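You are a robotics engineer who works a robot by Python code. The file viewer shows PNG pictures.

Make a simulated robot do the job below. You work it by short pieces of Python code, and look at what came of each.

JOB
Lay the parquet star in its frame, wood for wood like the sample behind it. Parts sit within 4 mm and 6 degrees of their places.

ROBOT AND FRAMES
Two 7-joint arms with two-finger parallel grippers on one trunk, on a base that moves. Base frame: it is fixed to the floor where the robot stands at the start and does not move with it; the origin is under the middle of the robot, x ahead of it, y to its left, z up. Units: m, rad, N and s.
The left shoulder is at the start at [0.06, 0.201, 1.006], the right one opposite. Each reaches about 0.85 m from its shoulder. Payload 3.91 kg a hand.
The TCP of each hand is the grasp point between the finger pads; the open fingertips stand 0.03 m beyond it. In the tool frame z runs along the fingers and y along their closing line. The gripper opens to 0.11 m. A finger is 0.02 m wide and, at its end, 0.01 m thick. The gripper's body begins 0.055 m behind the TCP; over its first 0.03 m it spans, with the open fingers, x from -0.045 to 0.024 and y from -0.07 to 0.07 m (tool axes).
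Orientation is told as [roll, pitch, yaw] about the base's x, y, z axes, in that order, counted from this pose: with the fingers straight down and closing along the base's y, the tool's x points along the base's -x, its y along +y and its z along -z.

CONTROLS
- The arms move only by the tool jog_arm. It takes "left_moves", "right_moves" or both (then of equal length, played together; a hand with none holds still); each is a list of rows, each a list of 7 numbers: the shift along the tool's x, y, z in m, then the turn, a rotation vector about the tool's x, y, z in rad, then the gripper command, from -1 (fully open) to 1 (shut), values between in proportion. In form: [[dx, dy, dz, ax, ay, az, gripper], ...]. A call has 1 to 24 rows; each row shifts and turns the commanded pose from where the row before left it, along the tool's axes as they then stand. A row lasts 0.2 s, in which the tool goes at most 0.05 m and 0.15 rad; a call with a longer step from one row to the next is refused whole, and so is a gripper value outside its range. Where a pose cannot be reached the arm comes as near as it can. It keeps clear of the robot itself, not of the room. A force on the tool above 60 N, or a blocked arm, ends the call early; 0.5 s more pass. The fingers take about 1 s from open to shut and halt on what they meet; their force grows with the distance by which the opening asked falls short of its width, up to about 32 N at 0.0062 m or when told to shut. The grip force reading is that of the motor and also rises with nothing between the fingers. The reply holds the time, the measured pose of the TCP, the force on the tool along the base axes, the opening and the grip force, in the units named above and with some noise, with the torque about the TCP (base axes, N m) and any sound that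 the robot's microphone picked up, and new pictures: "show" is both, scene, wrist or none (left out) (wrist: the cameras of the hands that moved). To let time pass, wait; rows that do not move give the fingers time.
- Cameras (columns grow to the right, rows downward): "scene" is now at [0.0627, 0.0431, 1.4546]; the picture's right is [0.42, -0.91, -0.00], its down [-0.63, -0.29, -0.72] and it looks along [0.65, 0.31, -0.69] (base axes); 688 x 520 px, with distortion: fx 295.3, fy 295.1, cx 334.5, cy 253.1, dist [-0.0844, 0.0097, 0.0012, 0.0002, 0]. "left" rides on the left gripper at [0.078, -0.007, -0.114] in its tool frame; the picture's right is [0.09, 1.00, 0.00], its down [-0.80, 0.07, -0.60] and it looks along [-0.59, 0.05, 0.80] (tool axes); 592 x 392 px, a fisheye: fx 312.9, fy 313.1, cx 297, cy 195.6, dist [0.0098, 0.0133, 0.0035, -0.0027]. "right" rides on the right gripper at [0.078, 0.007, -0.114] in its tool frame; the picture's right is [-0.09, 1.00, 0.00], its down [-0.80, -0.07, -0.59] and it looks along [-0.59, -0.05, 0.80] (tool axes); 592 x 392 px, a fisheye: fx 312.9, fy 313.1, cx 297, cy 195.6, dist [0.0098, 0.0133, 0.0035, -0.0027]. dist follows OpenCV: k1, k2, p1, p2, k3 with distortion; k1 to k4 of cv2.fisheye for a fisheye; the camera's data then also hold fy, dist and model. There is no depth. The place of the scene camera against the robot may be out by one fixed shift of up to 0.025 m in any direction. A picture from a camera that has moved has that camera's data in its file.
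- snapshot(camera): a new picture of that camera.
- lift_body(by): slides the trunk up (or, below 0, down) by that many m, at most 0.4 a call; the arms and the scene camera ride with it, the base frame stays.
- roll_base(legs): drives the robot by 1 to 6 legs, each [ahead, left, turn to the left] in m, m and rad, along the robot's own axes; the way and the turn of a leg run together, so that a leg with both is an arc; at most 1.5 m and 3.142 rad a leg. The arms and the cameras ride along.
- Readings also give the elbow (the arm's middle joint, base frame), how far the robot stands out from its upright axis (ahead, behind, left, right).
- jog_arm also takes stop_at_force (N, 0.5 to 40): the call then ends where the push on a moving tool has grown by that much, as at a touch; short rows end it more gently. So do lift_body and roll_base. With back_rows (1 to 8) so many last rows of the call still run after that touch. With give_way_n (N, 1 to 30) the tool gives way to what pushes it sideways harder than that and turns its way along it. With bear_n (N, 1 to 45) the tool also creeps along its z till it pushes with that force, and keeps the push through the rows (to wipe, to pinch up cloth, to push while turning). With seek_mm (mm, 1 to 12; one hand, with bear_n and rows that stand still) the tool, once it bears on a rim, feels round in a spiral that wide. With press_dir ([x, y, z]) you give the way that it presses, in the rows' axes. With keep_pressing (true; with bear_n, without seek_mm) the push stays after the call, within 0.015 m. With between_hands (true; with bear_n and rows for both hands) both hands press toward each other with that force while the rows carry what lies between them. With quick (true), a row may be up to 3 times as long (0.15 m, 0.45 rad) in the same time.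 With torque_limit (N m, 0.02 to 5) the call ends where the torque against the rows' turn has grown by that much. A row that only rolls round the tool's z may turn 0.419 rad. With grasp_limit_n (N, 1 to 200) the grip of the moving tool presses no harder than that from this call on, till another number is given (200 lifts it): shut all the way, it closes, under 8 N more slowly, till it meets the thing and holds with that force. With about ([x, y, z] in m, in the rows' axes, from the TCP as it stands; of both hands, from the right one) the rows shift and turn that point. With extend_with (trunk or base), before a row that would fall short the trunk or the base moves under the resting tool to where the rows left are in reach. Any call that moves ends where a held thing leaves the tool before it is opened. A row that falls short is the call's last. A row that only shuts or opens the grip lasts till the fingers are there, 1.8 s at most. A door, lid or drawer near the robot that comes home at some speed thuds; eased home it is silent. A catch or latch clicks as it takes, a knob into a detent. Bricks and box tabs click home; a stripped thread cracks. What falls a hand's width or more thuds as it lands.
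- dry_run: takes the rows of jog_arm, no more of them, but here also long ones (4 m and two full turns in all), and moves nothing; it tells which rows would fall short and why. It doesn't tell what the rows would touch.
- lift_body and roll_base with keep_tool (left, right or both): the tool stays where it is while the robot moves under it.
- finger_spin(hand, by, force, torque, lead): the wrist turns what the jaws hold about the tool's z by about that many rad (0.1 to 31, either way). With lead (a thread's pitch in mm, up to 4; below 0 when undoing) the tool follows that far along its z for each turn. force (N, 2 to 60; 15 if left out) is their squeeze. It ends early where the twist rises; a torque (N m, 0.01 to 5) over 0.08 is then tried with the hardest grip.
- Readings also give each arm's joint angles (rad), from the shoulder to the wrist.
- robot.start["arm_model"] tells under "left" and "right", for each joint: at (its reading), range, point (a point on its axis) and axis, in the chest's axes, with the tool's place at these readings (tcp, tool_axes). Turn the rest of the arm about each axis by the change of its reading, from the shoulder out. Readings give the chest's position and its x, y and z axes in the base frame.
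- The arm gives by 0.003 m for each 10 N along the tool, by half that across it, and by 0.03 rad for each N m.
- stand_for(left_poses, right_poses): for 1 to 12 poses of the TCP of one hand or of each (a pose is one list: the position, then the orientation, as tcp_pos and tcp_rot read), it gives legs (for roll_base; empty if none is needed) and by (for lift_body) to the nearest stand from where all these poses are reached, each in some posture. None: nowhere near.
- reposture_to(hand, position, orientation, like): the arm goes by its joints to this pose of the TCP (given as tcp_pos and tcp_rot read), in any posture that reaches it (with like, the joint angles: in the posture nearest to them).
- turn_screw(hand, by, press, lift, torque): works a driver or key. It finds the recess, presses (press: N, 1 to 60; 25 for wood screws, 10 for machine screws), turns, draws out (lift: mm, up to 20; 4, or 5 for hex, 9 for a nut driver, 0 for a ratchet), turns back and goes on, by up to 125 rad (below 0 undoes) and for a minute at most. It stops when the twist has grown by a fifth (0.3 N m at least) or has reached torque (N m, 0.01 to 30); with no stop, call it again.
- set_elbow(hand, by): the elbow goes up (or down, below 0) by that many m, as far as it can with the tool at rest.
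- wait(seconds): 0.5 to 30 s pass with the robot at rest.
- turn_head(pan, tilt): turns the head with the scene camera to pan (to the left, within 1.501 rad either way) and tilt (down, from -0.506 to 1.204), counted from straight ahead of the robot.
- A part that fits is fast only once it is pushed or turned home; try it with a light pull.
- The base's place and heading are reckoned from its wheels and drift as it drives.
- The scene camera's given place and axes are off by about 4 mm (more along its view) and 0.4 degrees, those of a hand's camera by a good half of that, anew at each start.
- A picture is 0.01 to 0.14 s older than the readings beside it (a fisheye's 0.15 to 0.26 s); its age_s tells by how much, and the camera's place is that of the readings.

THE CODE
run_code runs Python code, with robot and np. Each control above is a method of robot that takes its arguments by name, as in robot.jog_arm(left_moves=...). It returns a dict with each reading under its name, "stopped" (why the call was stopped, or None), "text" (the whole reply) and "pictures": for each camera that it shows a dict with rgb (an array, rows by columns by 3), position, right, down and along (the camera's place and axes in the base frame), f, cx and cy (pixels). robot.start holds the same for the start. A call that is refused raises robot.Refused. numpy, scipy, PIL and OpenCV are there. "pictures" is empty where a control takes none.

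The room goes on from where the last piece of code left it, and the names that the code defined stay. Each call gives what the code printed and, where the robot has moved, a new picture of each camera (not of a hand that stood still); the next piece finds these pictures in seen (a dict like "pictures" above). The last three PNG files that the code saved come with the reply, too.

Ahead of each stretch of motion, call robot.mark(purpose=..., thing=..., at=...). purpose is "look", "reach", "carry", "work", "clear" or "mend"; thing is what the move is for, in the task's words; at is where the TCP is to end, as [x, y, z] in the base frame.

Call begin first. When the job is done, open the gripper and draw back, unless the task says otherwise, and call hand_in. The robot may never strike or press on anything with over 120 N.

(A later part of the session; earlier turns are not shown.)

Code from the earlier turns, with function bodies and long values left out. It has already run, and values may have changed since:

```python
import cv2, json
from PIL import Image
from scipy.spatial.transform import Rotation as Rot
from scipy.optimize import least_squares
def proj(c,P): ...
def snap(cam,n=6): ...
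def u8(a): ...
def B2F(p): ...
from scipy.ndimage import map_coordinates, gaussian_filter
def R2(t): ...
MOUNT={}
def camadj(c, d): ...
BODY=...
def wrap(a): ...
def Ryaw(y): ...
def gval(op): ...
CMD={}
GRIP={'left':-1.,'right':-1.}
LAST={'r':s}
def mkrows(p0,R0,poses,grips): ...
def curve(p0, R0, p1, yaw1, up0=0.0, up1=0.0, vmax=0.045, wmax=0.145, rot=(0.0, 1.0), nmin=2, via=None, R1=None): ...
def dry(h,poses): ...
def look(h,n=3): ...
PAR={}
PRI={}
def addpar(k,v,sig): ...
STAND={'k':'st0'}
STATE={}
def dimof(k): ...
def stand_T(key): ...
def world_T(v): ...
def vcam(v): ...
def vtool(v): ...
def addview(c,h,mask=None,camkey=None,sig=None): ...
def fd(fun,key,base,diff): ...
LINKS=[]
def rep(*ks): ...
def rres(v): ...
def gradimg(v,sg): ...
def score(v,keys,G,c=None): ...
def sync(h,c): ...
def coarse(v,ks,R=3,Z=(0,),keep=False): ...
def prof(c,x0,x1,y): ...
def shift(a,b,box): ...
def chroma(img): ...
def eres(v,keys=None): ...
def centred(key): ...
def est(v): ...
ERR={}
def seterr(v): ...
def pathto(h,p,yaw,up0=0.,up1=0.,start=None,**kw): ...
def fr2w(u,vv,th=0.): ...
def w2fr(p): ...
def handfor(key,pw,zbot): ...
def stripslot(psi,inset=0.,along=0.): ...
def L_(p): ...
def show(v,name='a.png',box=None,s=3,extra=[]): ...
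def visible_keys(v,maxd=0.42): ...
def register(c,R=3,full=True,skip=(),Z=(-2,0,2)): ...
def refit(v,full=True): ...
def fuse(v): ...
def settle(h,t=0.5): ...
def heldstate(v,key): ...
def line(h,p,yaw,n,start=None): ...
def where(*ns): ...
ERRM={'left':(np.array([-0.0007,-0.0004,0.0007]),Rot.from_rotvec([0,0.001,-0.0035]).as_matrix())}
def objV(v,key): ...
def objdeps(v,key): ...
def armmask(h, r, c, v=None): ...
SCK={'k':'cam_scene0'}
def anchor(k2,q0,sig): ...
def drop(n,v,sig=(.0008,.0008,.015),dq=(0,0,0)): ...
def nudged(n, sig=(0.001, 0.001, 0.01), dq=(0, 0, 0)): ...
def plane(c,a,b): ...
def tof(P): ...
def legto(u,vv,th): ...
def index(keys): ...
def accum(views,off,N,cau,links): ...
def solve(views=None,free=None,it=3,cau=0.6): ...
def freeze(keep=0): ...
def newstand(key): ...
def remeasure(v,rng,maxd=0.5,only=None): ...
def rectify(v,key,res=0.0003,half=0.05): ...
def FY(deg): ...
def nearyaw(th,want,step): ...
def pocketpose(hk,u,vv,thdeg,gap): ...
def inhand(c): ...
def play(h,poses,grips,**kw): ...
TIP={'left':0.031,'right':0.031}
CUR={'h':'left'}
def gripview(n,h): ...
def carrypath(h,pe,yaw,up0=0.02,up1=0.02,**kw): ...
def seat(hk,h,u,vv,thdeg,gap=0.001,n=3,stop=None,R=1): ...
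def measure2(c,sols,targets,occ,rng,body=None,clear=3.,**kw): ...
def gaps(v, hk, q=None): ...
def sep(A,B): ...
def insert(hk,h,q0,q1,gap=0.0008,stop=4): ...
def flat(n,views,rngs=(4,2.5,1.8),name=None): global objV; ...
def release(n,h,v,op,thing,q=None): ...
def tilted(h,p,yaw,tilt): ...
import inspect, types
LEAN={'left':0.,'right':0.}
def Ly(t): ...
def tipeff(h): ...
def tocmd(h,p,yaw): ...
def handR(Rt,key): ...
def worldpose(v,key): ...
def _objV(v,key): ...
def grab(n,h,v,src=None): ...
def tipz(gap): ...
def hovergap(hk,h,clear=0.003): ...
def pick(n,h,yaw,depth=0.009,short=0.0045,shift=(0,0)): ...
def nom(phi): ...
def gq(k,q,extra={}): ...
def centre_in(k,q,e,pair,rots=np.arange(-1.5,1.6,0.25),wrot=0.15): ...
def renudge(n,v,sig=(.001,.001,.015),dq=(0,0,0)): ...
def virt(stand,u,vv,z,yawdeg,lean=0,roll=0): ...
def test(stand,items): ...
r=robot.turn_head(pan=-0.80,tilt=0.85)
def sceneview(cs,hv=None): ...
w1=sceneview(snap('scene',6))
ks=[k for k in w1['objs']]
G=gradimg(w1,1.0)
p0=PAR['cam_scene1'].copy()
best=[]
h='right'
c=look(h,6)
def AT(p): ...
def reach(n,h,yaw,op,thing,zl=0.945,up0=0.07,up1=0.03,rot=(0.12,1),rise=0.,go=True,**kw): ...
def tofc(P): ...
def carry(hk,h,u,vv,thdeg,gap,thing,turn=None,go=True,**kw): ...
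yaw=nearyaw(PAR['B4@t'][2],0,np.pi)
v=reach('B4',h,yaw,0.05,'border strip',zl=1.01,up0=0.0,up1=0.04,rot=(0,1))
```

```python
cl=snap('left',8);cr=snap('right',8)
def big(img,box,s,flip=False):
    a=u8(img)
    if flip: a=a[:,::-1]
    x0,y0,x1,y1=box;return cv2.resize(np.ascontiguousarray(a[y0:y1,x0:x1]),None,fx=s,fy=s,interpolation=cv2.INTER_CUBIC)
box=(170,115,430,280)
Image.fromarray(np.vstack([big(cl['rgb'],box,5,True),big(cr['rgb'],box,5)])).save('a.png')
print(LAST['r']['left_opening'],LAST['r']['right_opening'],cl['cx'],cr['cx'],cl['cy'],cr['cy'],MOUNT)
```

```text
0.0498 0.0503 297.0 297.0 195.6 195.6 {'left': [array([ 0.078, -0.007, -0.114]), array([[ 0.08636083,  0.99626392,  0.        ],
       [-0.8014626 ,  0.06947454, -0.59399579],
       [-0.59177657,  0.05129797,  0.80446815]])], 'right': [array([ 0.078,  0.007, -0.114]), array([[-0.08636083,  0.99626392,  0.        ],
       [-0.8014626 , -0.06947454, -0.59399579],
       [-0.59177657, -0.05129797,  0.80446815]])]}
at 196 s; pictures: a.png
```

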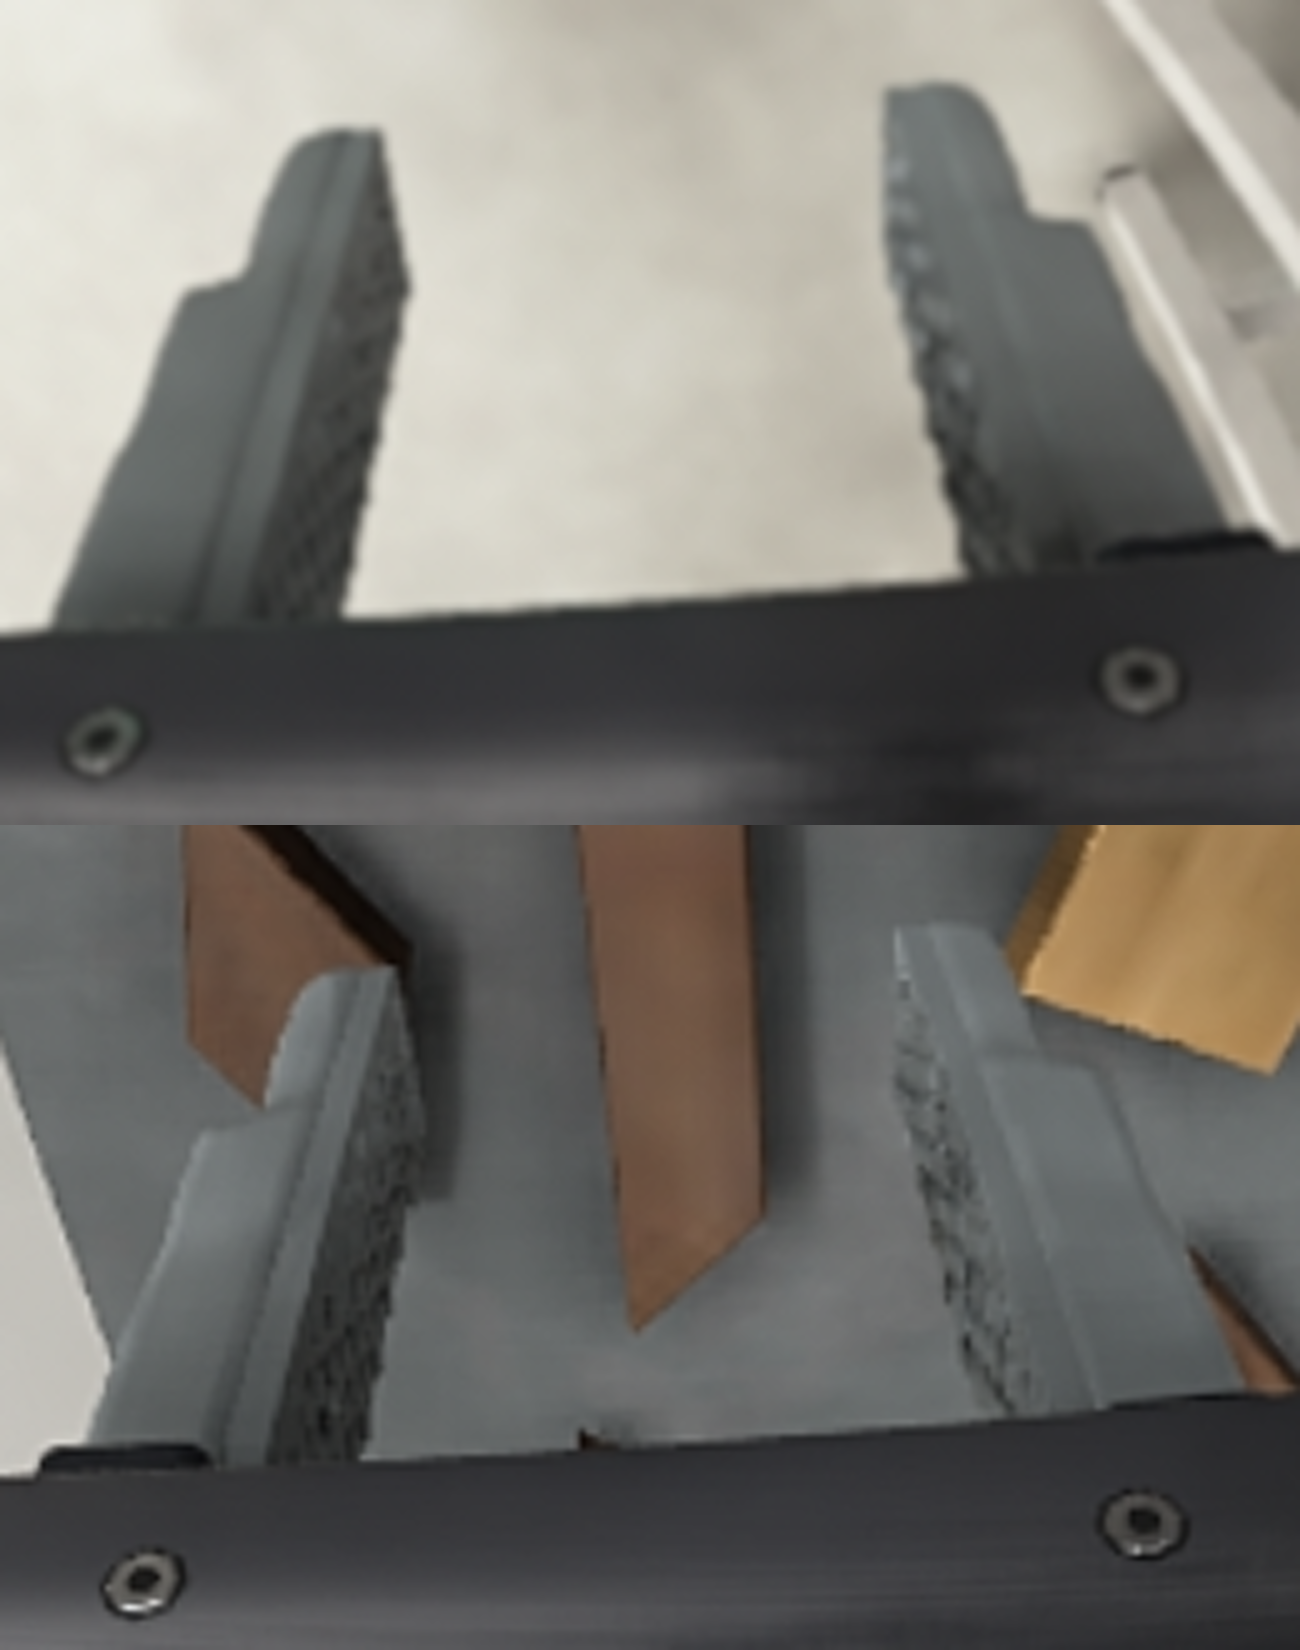

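```python
def z2p(X,Y,flip): 
    x=170+(X+.5)/5-.5;y=115+(Y+.5)/5-.5;return np.array([591-x if flip else x,y])
def screwc(img,q):
    g=np.asarray(img,float).mean(2);best=None;a=np.linspace(0,2*np.pi,24,endpoint=False)
    G=gaussian_filter(g,0.8)
    for dx in np.arange(-2,2.01,.1):
        for dy in np.arange(-2,2.01,.1):
            s=map_coordinates(G,[q[1]+dy+2.0*np.sin(a),q[0]+dx+2.0*np.cos(a)],order=3,prefilter=False);s=np.log(s+5)
            sc=np.hypot((s*np.cos(a)).sum(),(s*np.sin(a)).sum())
            if best is None or sc<best[0]: best=(sc,dx,dy)
    return np.array(q)+best[1:]
SL=[screwc(cl['rgb'],q) for q in ((118,242),(194,250.5),(401,263),(470,263))];SR=[screwc(cr['rgb'],q) for q in ((131.5,267),(198.5,266),(398.5,254.5),(472.5,246))]
print(np.round(SL,1),np.round(SR,1))
FEAT={'left':[('A',1,z2p(381,129,1)),('F',1,z2p(411,290,1)),('C',1,z2p(185,291,1)),('A',-1,z2p(885,89,1)),('C',-1,z2p(1090,224,1))],
      'right':[('A',-1,z2p(393,141,0)),('F',-1,z2p(426,303,0)),('C',-1,z2p(200,309,0)),('A',1,z2p(894,103,0)),('C',1,z2p(1098,243,0))]}
for hh,S in (('left',SL),('right',SR)): FEAT[hh]+=[('S2',-1,S[0]),('S1',-1,S[1]),('S1',1,S[2]),('S2',1,S[3])]
OPS={'left':0.0498,'right':0.0503}
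def toolcam(hh):
    c=dict(cl if hh=='left' else cr);c['position']=MOUNT[hh][0].copy();c['right'],c['down'],c['along']=MOUNT[hh][1];return camadj(c,PAR['cam_'+hh])
addpar('grf',[.010,0,.030,.015,.005,.024,-.06,.024,.042],[.001,.0007,.002,.005,.01,.005,.01,.01,.01])
def grfn():
    xa,ya,za,yc,zc,xs,zs,y1,y2=PAR['grf'];o=[]
    for hh in FEAT:
        c=toolcam(hh);y=OPS[hh]/2
        for k,s,q in FEAT[hh]:
            P={'A':[xa,s*(y+ya),za],'F':[-xa,s*(y+ya),za],'C':[xa,s*(y+yc),zc],'S1':[xs,s*y1,zs],'S2':[xs,s*y2,zs]}[k]
            o.append((proj(c,np.array([P]))[0]-q)/(0.35 if k[0]=='S' else 0.6))
    return np.concatenate(o)
sv={k:PAR[k].copy() for k in ('cam_left','cam_right','grf')}
def ff(x):
    PAR['grf'][:]=x[:9];PAR['cam_right'][:]=x[9:];return np.r_[grfn(),(x[:9]-PRI['grf'][0])/PRI['grf'][1],x[9:]/np.r_[[.004]*3,[.006]*3]]
so=least_squares(ff,np.r_[PAR['grf'],PAR['cam_right']],x_scale=.001);print(np.round(so.x*1e3,2),np.round(np.sqrt(np.diag(np.linalg.inv(so.jac.T@so.jac)))*1e3,2));print(np.round(grfn(),1))
PAR['cam_right'][:]=sv['cam_right']
```

```text
[[117.1 240.8]
 [193.4 249.8]
 [401.4 262.3]
 [469.5 262.3]] [[130.8 265.6]
 [198.1 265.5]
 [398.3 253.7]
 [472.1 244.8]]
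[  9.95   0.74  29.36  14.72  -0.11  25.48 -66.35  24.39  44.41  -2.74
  -1.42  -2.56  -2.21   5.93   1.05] [0.15 0.14 0.35 0.18 0.37 0.47 0.43 0.22 0.4  0.22 0.2  0.14 2.26 2.07
 1.31]
[ 0.1 -0.5 -0.2  0.3  0.3  0.6  0.5 -0.5 -0.3  0.   0.1  0.1 -0.2  0.1
 -0.7 -0.4  0.3  0.1  0.6  0.5 -0.5 -0.2  1.1 -0.3  0.3  0.3  0.4 -0.4
 -0.6  0.2 -0.   0.2  0.4 -0.3 -0.7  0. ]
at 196 s; pictures: none, as the robot has not moved
```

```python
LINKS.append((grfn,['grf','cam_left','cam_right']))
solve(it=3);remeasure(v,1.6);solve(it=2);seterr(v)
for k in ('cam_left','cam_right','st2','grf',v['id']): rep(k)
print(np.round(ERR[h][0]*1e3,2));where('B4')
yaw=nearyaw(PAR['B4@t'][2],0,np.pi)
v,hk=pick('B4',h,yaw,depth=0.0085)
show(v,'a.png',(100,0,492,260),3)
```

```text
cam_left [ 1.61  0.17  0.11  0.73  2.33 -1.99] +- [0.07 0.38 0.5  0.31 0.32 0.34]
cam_right [-2.52 -1.61 -2.69 -3.92  4.07  0.73] +- [0.12 0.4  0.52 0.97 0.91 0.74]
st2 [-2.255e+01  1.398e+01 -5.000e-02  3.000e-02  1.470e+00  4.897e+01] +- [0.55 0.53 0.5  1.03 1.03 0.95]
grf [  9.96   0.75  29.29  14.74  -0.14  24.79 -65.72  24.74  45.04] +- [0.15 0.14 0.71 0.19 0.73 0.73 0.9  0.34 0.61]
v86 [-0.94 -1.56 -0.64  0.56  0.98  3.36] +- [0.47 0.48 0.45 1.17 1.37 1.11]
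[-2.15 -1.3   1.69]
B4@t [ 131.16 -485.16] 0.03 +- [0.4  0.31 0.09]
right t 198.8 pose [ 0.7521 -0.2324  0.8996] [-0.003   0.004   0.3536] | -cmd mm [-0.37  1.43  2.2 ] [-0.1  3.1 -0.6] | read-pose [-0.6 -0.4 -0.5] op 0.0292 F [0.0, -0.2, 0.0] grip 20.9
true-cmd [-1.18  0.16  1.81] [-1.1  1.4  1.5]
v87 {'T3@t': (1, 0.04), 'T4@t': (29, 0.13), 'W4@t': (38, 0.1), 'S4@t': (77, 0.13), 'B4@h': (54, 0.14), 'R3@t': (48, 0.11)}
B4@h x,y mm [-0.88 -0.12] deg -0.07 depth 8.34 tilt [ 4.4 -3.9]
at 199 s; pictures: scene, right, a.png
```

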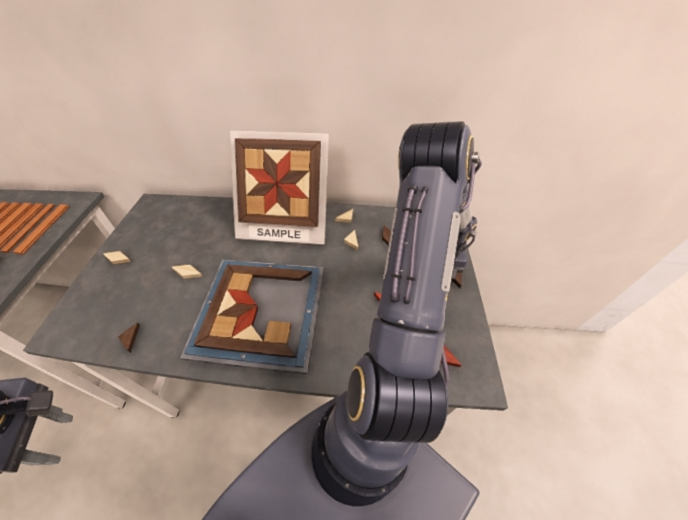

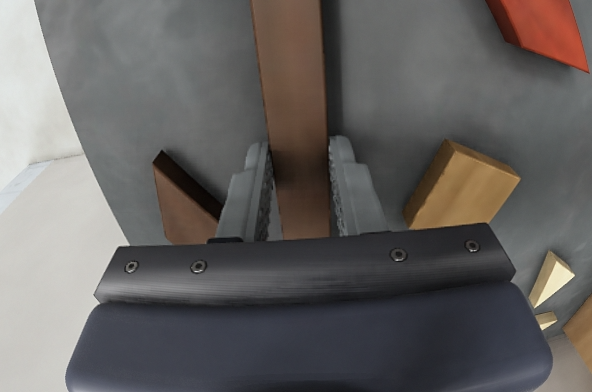

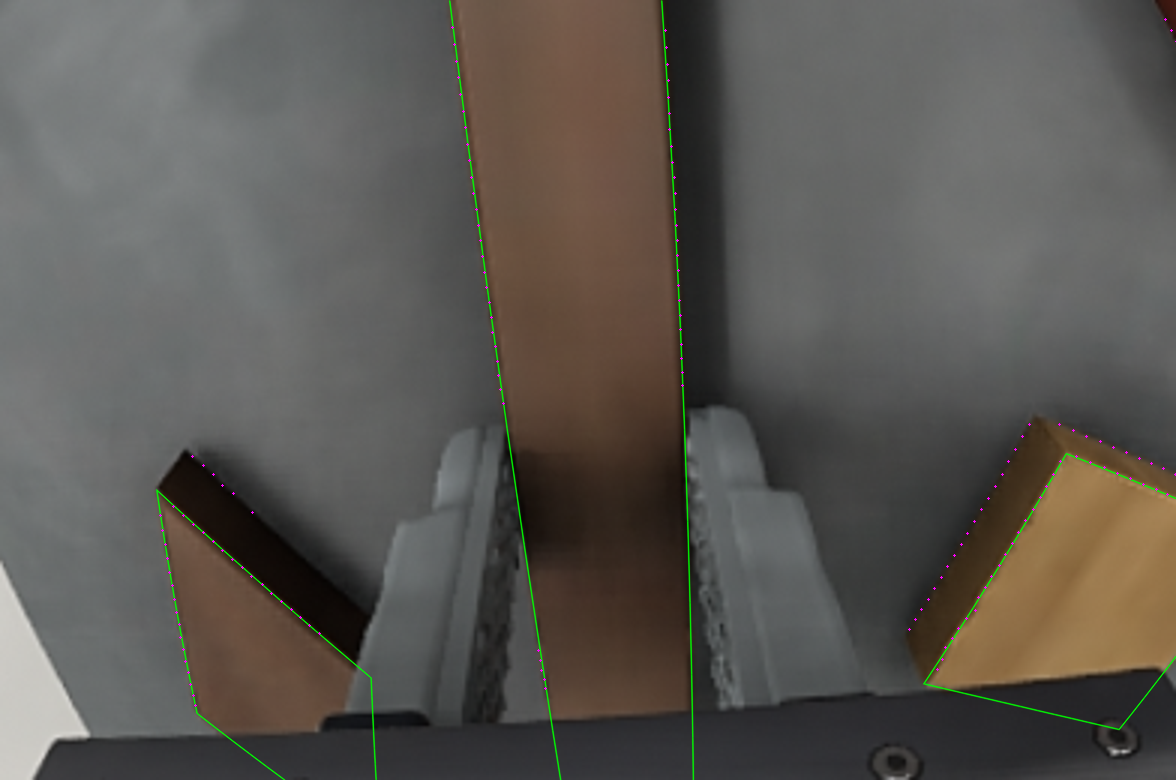

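```python
print(PAR['scr'],PAR['fr']);where('B2','B3','S1')
v=carry(hk,h,0,-0.1205,0,0.004,'border strip',up0=0.03,up1=0.02)
print(gaps(v,hk));where('B2','B3','S1');show(v,'a.png',(100,0,560,260),3)
```

```text
[0.13948708 0.00477555 0.00157343] [0.13006301 0.14895735]
B2@f [-114.56   -0.64] -90.05 +- [0.16 0.17 0.03]
B3@f [114.58  -0.97] 89.98 +- [0.17 0.2  0.04]
S1@f [-70.87 -71.29] -179.85 +- [0.17 0.16 0.11]
19 every row is in reach
right t 204.3 pose [0.5007 0.0618 0.9252] [ 0.004  -0.004   0.3545] | -cmd mm [-0.52 -0.13  1.83] [ 4.6 -1.  -2.9] | read-pose [-1.7 -0.2  0.6] op 0.0292 F [-0.3, 0.0, -0.9] grip 21.4
[-0.57, 0.09, -0.8] [-0.01, -0.01, -0.02] [-0.394, 0.716, -0.822, 2.072, 0.377, 0.461, 0.297]
v88 coarse [ 0. -2.  0.] corr [-1.7 -1.   0.6 -2.6 -1.3  1.6] true-cmd [-2.2  -1.16  2.41] [ 2.  -2.3 -1.3]
v88 {'rim0': (12, 0.1), 'rim3': (26, 0.4), 'S1@f': (62, 0.19), 'R1@f': (2, 0.44), 'T1@fff': (22, 0.06), 'T2@fff': (2, 0.34), 'S4@t': (22, 0.11), 'B3@f': (12, 0.09), 'B4@h': (55, 0.15), 'R3@t': (60, 0.14), 'S2@f': (20, 0.14), 'R2@f': (40, 0.29)}
held in frame: u,v mm [  -2.67 -121.17] deg -0.08 bottom over floor 14.71 tilt mrad [-6.6 -5.1]
tips over tops 6.37
{'B2': 4.23}
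B2@f [-114.57   -0.63] -90.05 +- [0.16 0.17 0.03]
B3@f [114.58  -0.97] 89.98 +- [0.17 0.2  0.04]
S1@f [-70.87 -71.25] -179.83 +- [0.17 0.16 0.1 ]
at 204 s; pictures: scene, right, a.png
```

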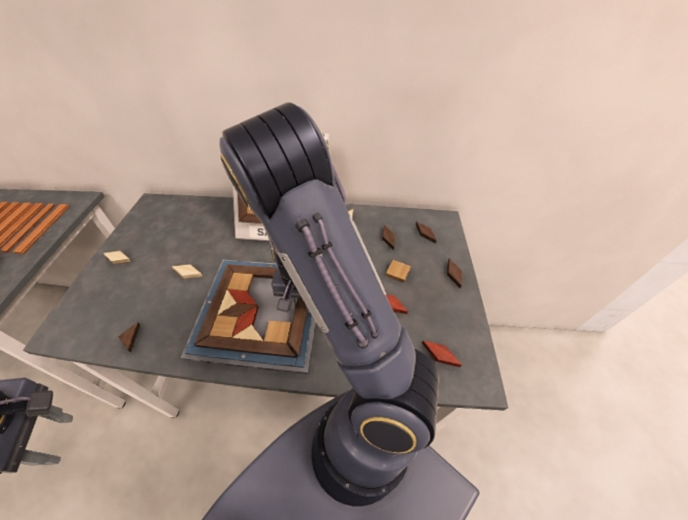

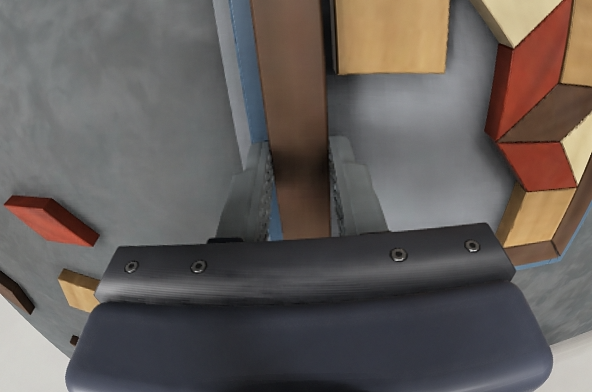

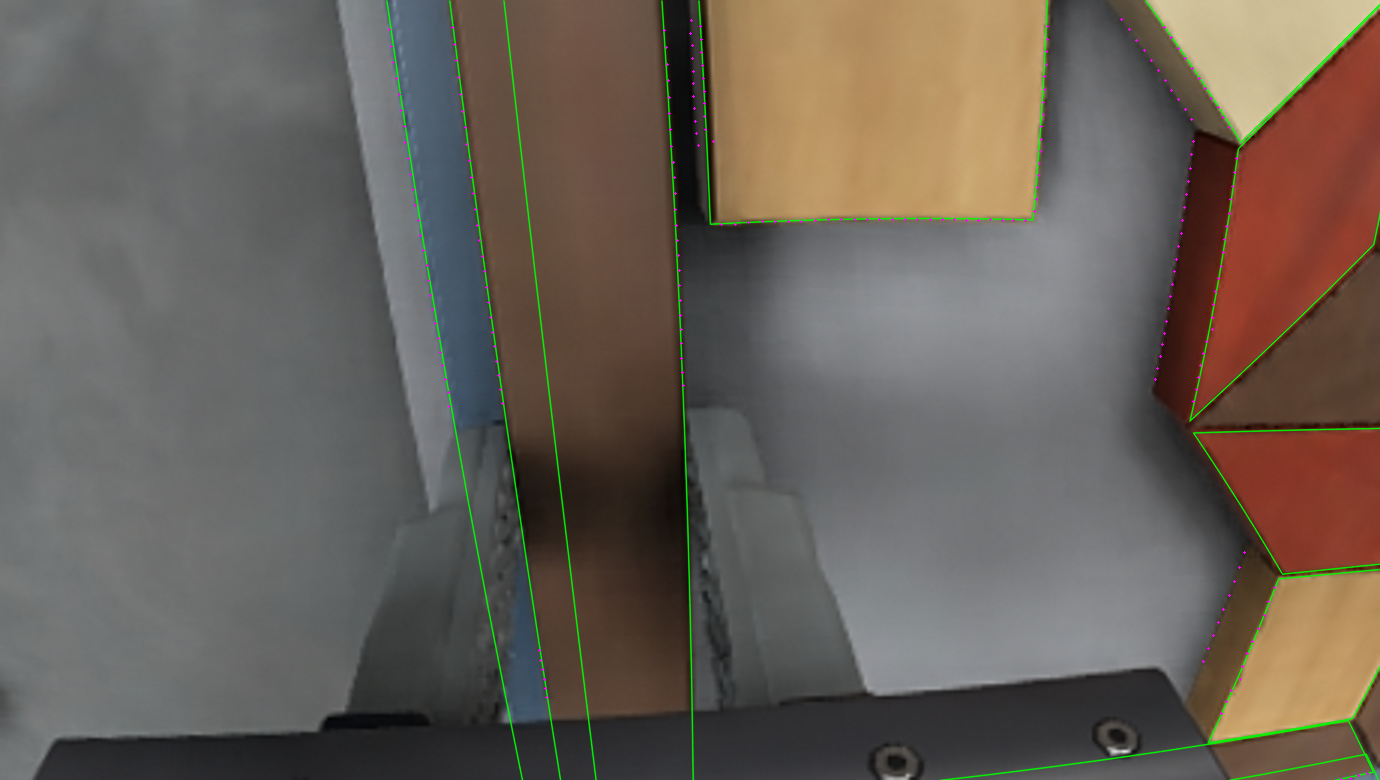

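```python
for vv in (-.1135,-.1140,-.1145): print(vv,gaps(v,hk,(0,vv,0)))
def zb(hk,b): return b+(PAR['z'][1]-(tipeff(CUR['h'])+PAR[hk][3]))-PAR['z'][1]   # gap for a given bottom height
P=lambda u,vv,b: pocketpose(hk,u,vv,0,zb(hk,b))
path=line(h,*P(0,-.1185,.0100),2)
path+=line(h,*P(0,-.1135,.0095),2,start=path[-1]);path+=[path[-1]]
path+=line(h,*P(0,-.1136,.0035),2,start=path[-1])
r=play(h,path,GRIP[h],stop_at_force=4)
c=settle(h);f=LAST['r'][h+'_mean force'];print('F u,v,z',np.round(R2(-PAR['frame'][2]+PAR['st2'][5])@f[:2],2),f[2],LAST['r'][h+'_wrist_torque'])
nudged('S1',(.0005,.001,.012),(0,.0006,0))
v=register(c,R=1,Z=(-1,0,1));heldstate(v,hk);print(gaps(v,hk));where('S1');show(v,'a.png',(100,0,560,260),3)
```

```text
-0.1135 {'S1': -0.98, 'B2': 0.8, 'B3': 0.48}
-0.114 {'S1': -0.48, 'B2': 1.15, 'B3': 0.84}
-0.1145 {'S1': 0.02, 'B2': 1.51, 'B3': 1.19}
right t 206.6 pose [0.4993 0.0674 0.9126] [ 0.0022 -0.0048  0.3554] | -cmd mm [-1.91 -2.59  0.42] [ 4.8 -5.  -3.4] | read-pose [ 0.6 -0.   0.7] op 0.0292 F [-0.6, 0.4, -0.9] grip 21.3
F u,v,z [-0.37  0.19] -0.75 [0.0, 0.04, 0.0]
v89 coarse [-1.  0.  0.] corr [-0.3  0.4  0.8 -1.4  0.7  0.2] true-cmd [-2.2  -2.16  1.22] [ 3.4 -4.3 -3.2]
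v89 {'rim0': (11, 0.04), 'rim1': (1, 0.14), 'rim3': (30, 0.08), 'S1@ff': (44, 0.07), 'R1@f': (1, 0.41), 'T1@fff': (21, 0.09), 'T2@fff': (1, 0.36), 'S4@t': (26, 0.09), 'B3@f': (11, 0.04), 'B4@h': (41, 0.14), 'R3@t': (54, 0.13), 'S2@f': (18, 0.11), 'S3@ff': (4, 0.06), 'R2@f': (46, 0.2)}
held in frame: u,v mm [  -0.48 -114.36] deg -0.11 bottom over floor 2.35 tilt mrad [-5.8 -4.9]
{'S1': 1.5, 'B2': 0.9, 'B3': 1.56}
S1@ff [-70.7 -69.5] -179.96 +- [0.22 0.22 0.26]
at 207 s; pictures: scene, right, a.png
```

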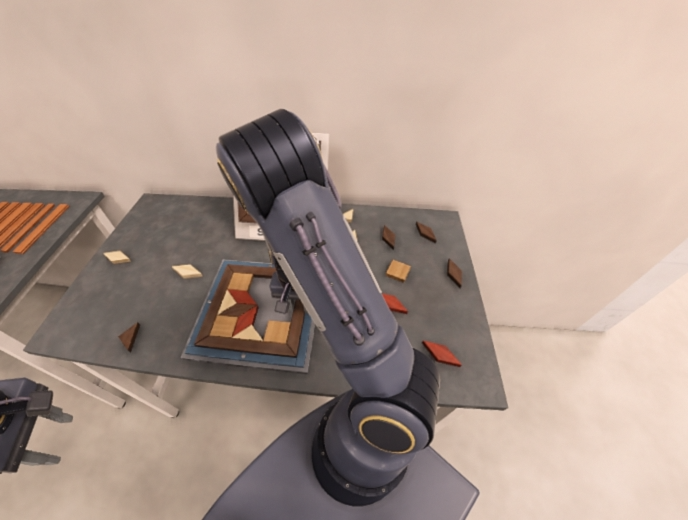

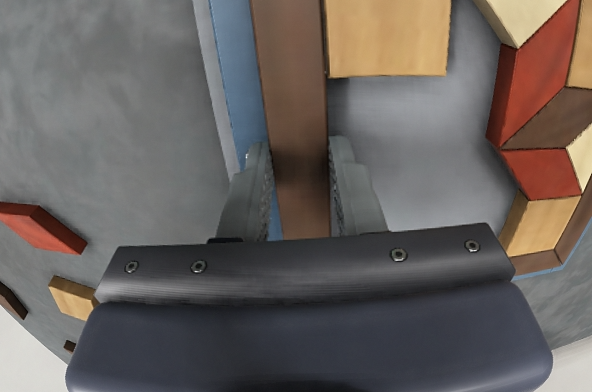

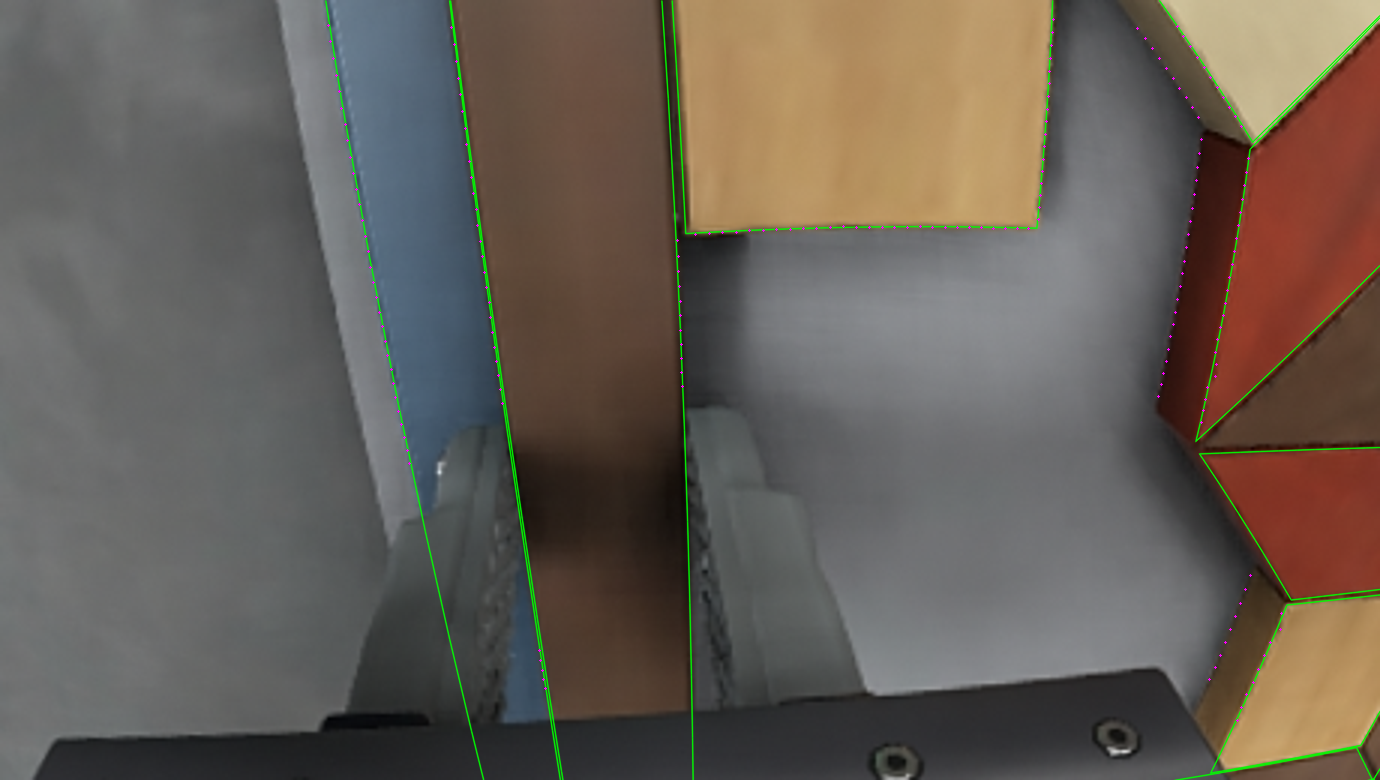

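```python
v=release('B4',h,v,0.04,'border strip')
where('S1','B2','B3');show(v,'a.png',(100,0,560,260),3)
w=sceneview(snap('scene',6));remeasure(w,2);solve([w],[w['id']],cau=1);remeasure(w,1.5);rres(w);show(w,'b.png',(170,240,350,390),6)
```

```text
right t 207.7 pose [0.5007 0.0678 0.9125] [ 0.0023 -0.0025  0.3532] | -cmd mm [-0.52 -2.23  0.33] [ 4.1 -2.7 -5.6] | read-pose [-0.3 -0.1  0.4] op 0.0401 F [0.1, -0.7, 0.8] grip 0.0
v90 {'rim0': (11, 0.03), 'rim1': (1, 0.14), 'rim3': (26, 0.07), 'S1@ff': (43, 0.07), 'T1@fff': (21, 0.07), 'S4@t': (26, 0.08), 'B3@f': (11, 0.03), 'B4@f': (44, 0.16), 'R3@t': (53, 0.12), 'S2@f': (19, 0.09), 'S3@ff': (3, 0.05), 'R2@f': (47, 0.16)}
B4@f [  -0.48 -113.93] -0.3 +- [1.84 0.8  0.17]
S1@ff [-70.68 -69.49] 179.99 +- [0.2  0.2  0.19]
B2@f [-114.57   -0.63] -90.05 +- [0.16 0.17 0.03]
B3@f [114.59  -0.97] 89.98 +- [0.17 0.2  0.04]
v91 {}
at 208 s; pictures: scene, right, a.png, b.png
```

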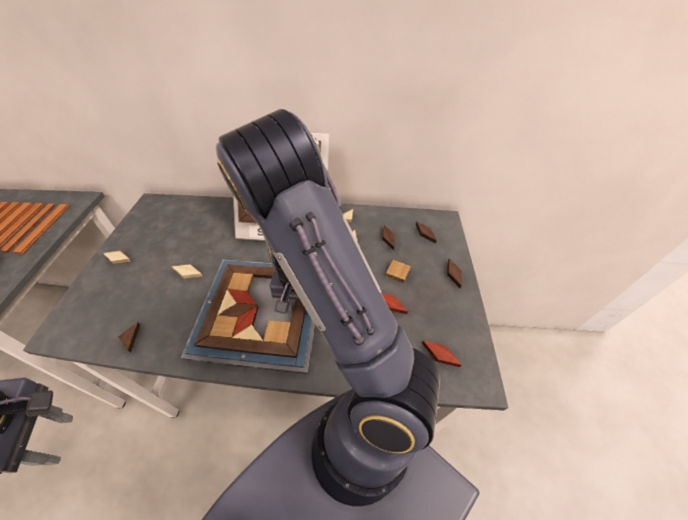

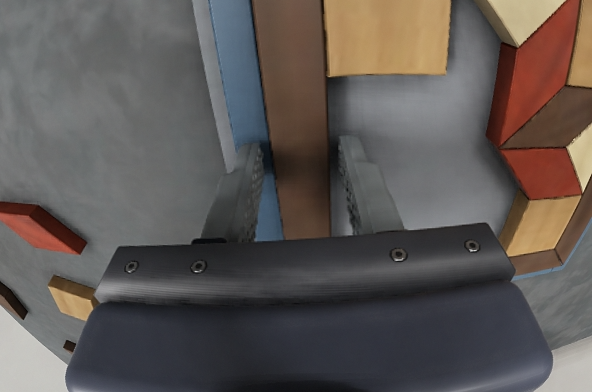

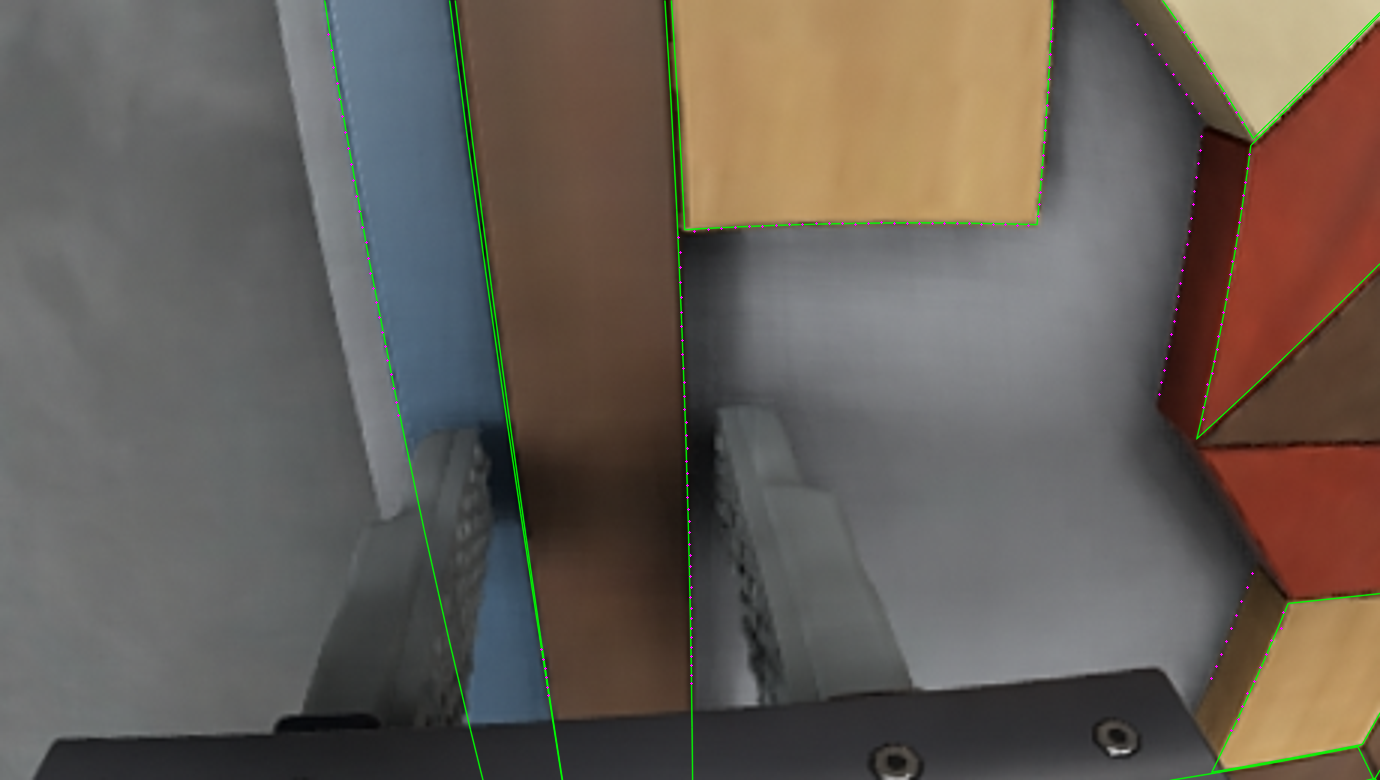

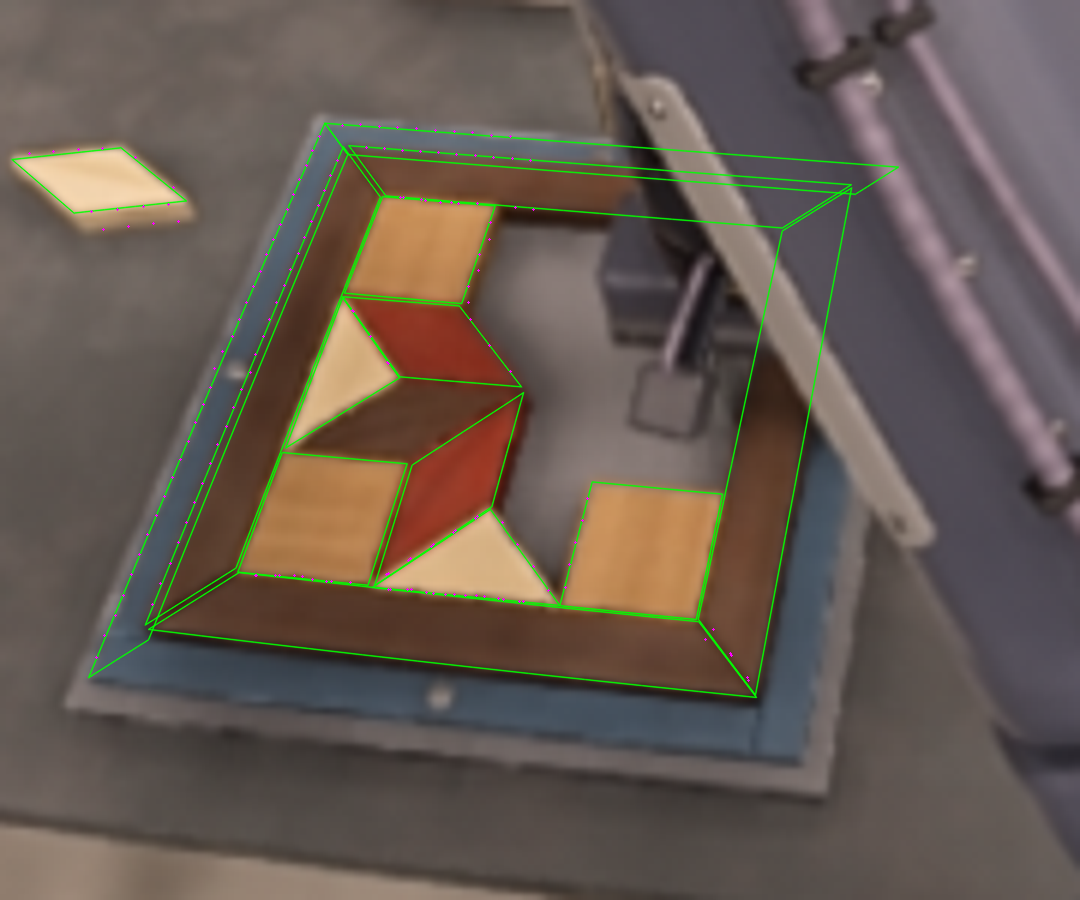

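```python
ERRM['right']=(np.array([-.0015,-.0007,.0018]),Rot.from_rotvec([.002,-.001,-.001]).as_matrix())
yaw=nearyaw(PAR['S4@t'][2],68,np.pi/2);print(np.degrees(wrap(yaw-PAR['frame'][2])))
freeze(2)
v=reach('S4',h,yaw,0.076,'square',rise=0.013,up0=0.035,up1=0.015,rot=(0.05,1))
where('S4');show(v,'a.png',(100,0,492,260),3)
Image.fromarray(cv2.resize(rectify(v,'S4@t'),None,fx=2,fy=2)).save('b.png')
```

```text
68.4862301021915
11 every row is in reach
right t 211.4 pose [ 0.7511 -0.1257  0.9447] [-0.0024 -0.0045  1.5487] | -cmd mm [-0.37  1.13  1.12] [ 5.5 -2.5 -3.1] | read-pose [ 0.1 -0.1 -0.6] op 0.076 F [0.0, -0.8, 0.0] grip 0.1
[0.667, 0.515, -0.478, 1.646, 0.094, 0.719, -1.419]
v92 coarse [ 0. -2.  0.] corr [-0.3 -1.3 -1.  -1.2 -0.   0.6] true-cmd [-0.67 -0.18  0.14] [ 4.3 -2.5 -2.5]
v92 {'rim3': (36, 0.07), 'S1@ff': (8, 0.23), 'W2@t': (10, 0.03), 'W3@t': (65, 0.14), 'S4@t': (97, 0.11), 'B4@f': (22, 0.13), 'R3@t': (100, 0.12)}
S4@t [ 167.55 -384.48] 68.39 +- [0.27 0.25 0.13]
at 211 s; pictures: scene, right, a.png, b.png
```

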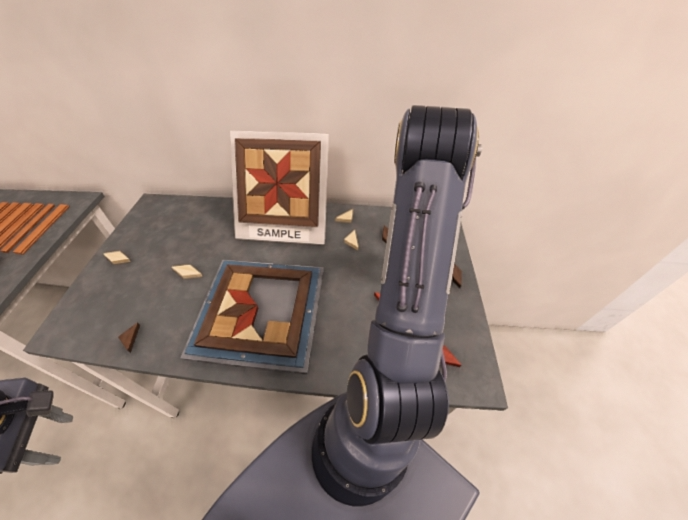

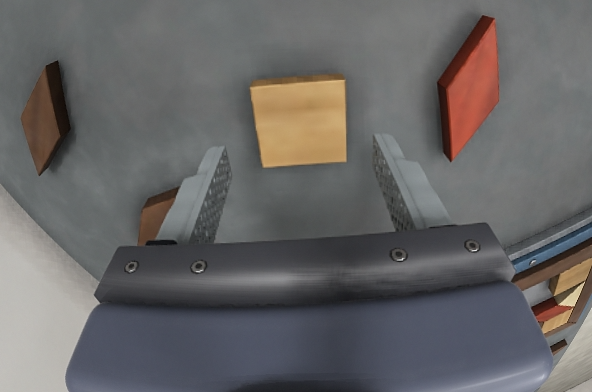

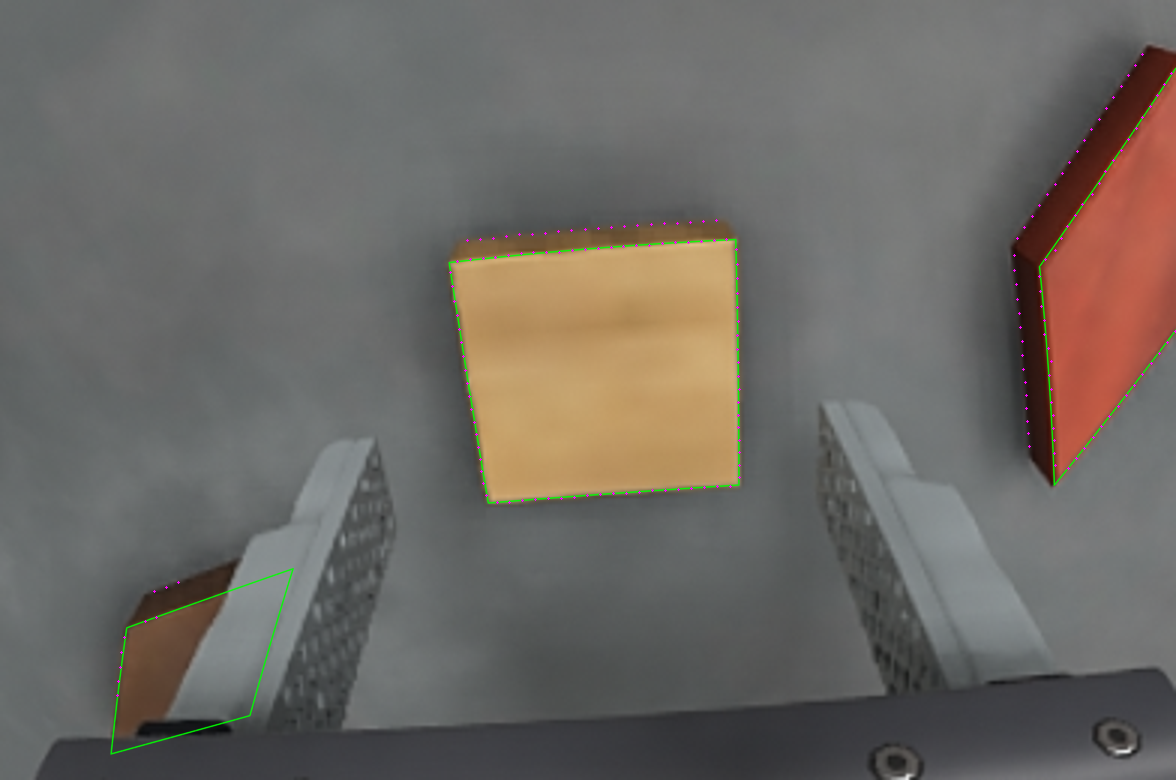

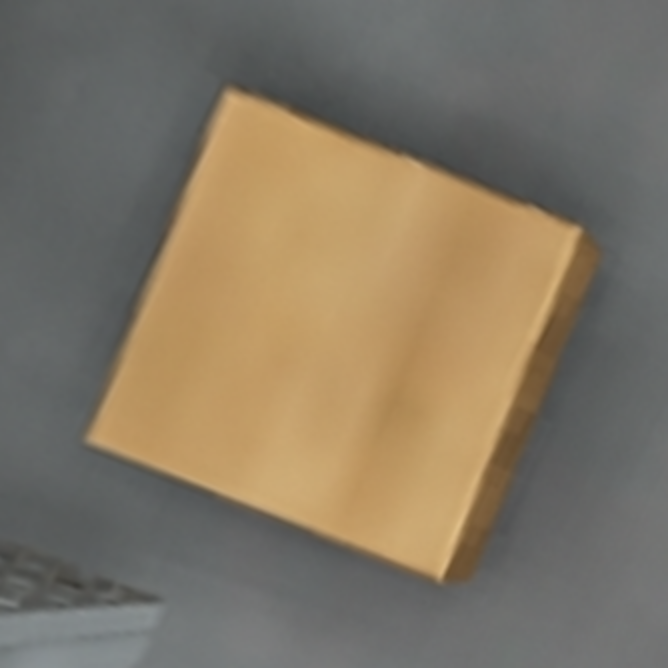

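```python
yaw=nearyaw(PAR['S4@t'][2],68,np.pi/2)
v,hk=pick('S4',h,yaw,depth=0.0093)
show(v,'b.png',(150,40,442,240),3)
dep=TIP[h]+PAR[hk][3];assert 0.0082<dep<0.011 and LAST['r'][h+'_gripper_force']>14
v=carry(hk,h,0.065,-0.065,0,0.004,'square',up0=0.03,up1=0.02)
print(gaps(v,hk));where('B3','B4');show(v,'a.png',(100,0,560,260),3)
```

```text
right t 213.0 pose [ 0.7498 -0.1276  0.8977] [ 3.8000e-03 -9.0000e-04  1.5495e+00] | -cmd mm [-0.98 -0.61 -0.22] [ 4.2  2.1 -2.5] | read-pose [-0.2 -0.1  1.5] op 0.0566 F [0.3, 0.5, 0.2] grip 20.2
true-cmd [-0.53 -0.15  0.18] [ 4.2  1.1 -2.2]
v93 {'rim3': (24, 0.03), 'S1@ff': (5, 0.16), 'W2@t': (10, 0.07), 'W3@t': (44, 0.13), 'S4@h': (90, 0.08), 'B4@f': (17, 0.12), 'R3@t': (122, 0.1)}
S4@h x,y mm [-0.22 -0.05] deg 0.14 depth 9.35 tilt [-3.1  0.3]
17 every row is in reach
right t 218.0 pose [0.5437 0.1367 0.9245] [ 0.0026 -0.0029  0.3505] | -cmd mm [-0.68 -0.59  2.69] [ 4.8 -2.3 -3.6] | read-pose [-0.9  0.3 -0.4] op 0.0571 F [-0.4, 0.4, -0.4] grip 20.7
[-0.09, 0.23, -0.29] [0.01, -0.03, 0.0] [-0.309, 0.857, -0.794, 1.744, 0.389, 0.651, 0.34]
v94 coarse [-1. -1.  0.] corr [-1.8 -0.4 -0.2 -0.2  1.8  1.4] true-cmd [-2.48 -0.98  2.47] [ 4.6 -0.5 -2.2]
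v94 {'rim0': (16, 0.07), 'rim1': (26, 0.09), 'rim3': (47, 0.17), 'B1@fff': (29, 0.18), 'R1@f': (49, 0.22), 'W1@f': (11, 0.26), 'W2@t': (6, 0.11), 'S4@h': (90, 0.12), 'B3@f': (36, 0.14), 'B4@f': (90, 0.15), 'R3@t': (8, 0.04), 'S2@f': (36, 0.1), 'R2@f': (6, 0.34), 'scr3': (12, 0.51)}
held in frame: u,v mm [ 63.77 -64.97] deg -0.09 bottom over floor 14.01 tilt mrad [-0.1  0.7]
tips over tops 4.68
{}
B3@f [114.58  -0.96] 89.98 +- [0.17 0.2  0.04]
B4@f [   1.57 -114.04] -0.23 +- [1.1  0.5  0.13]
at 218 s; pictures: scene, right, b.png, a.png
```

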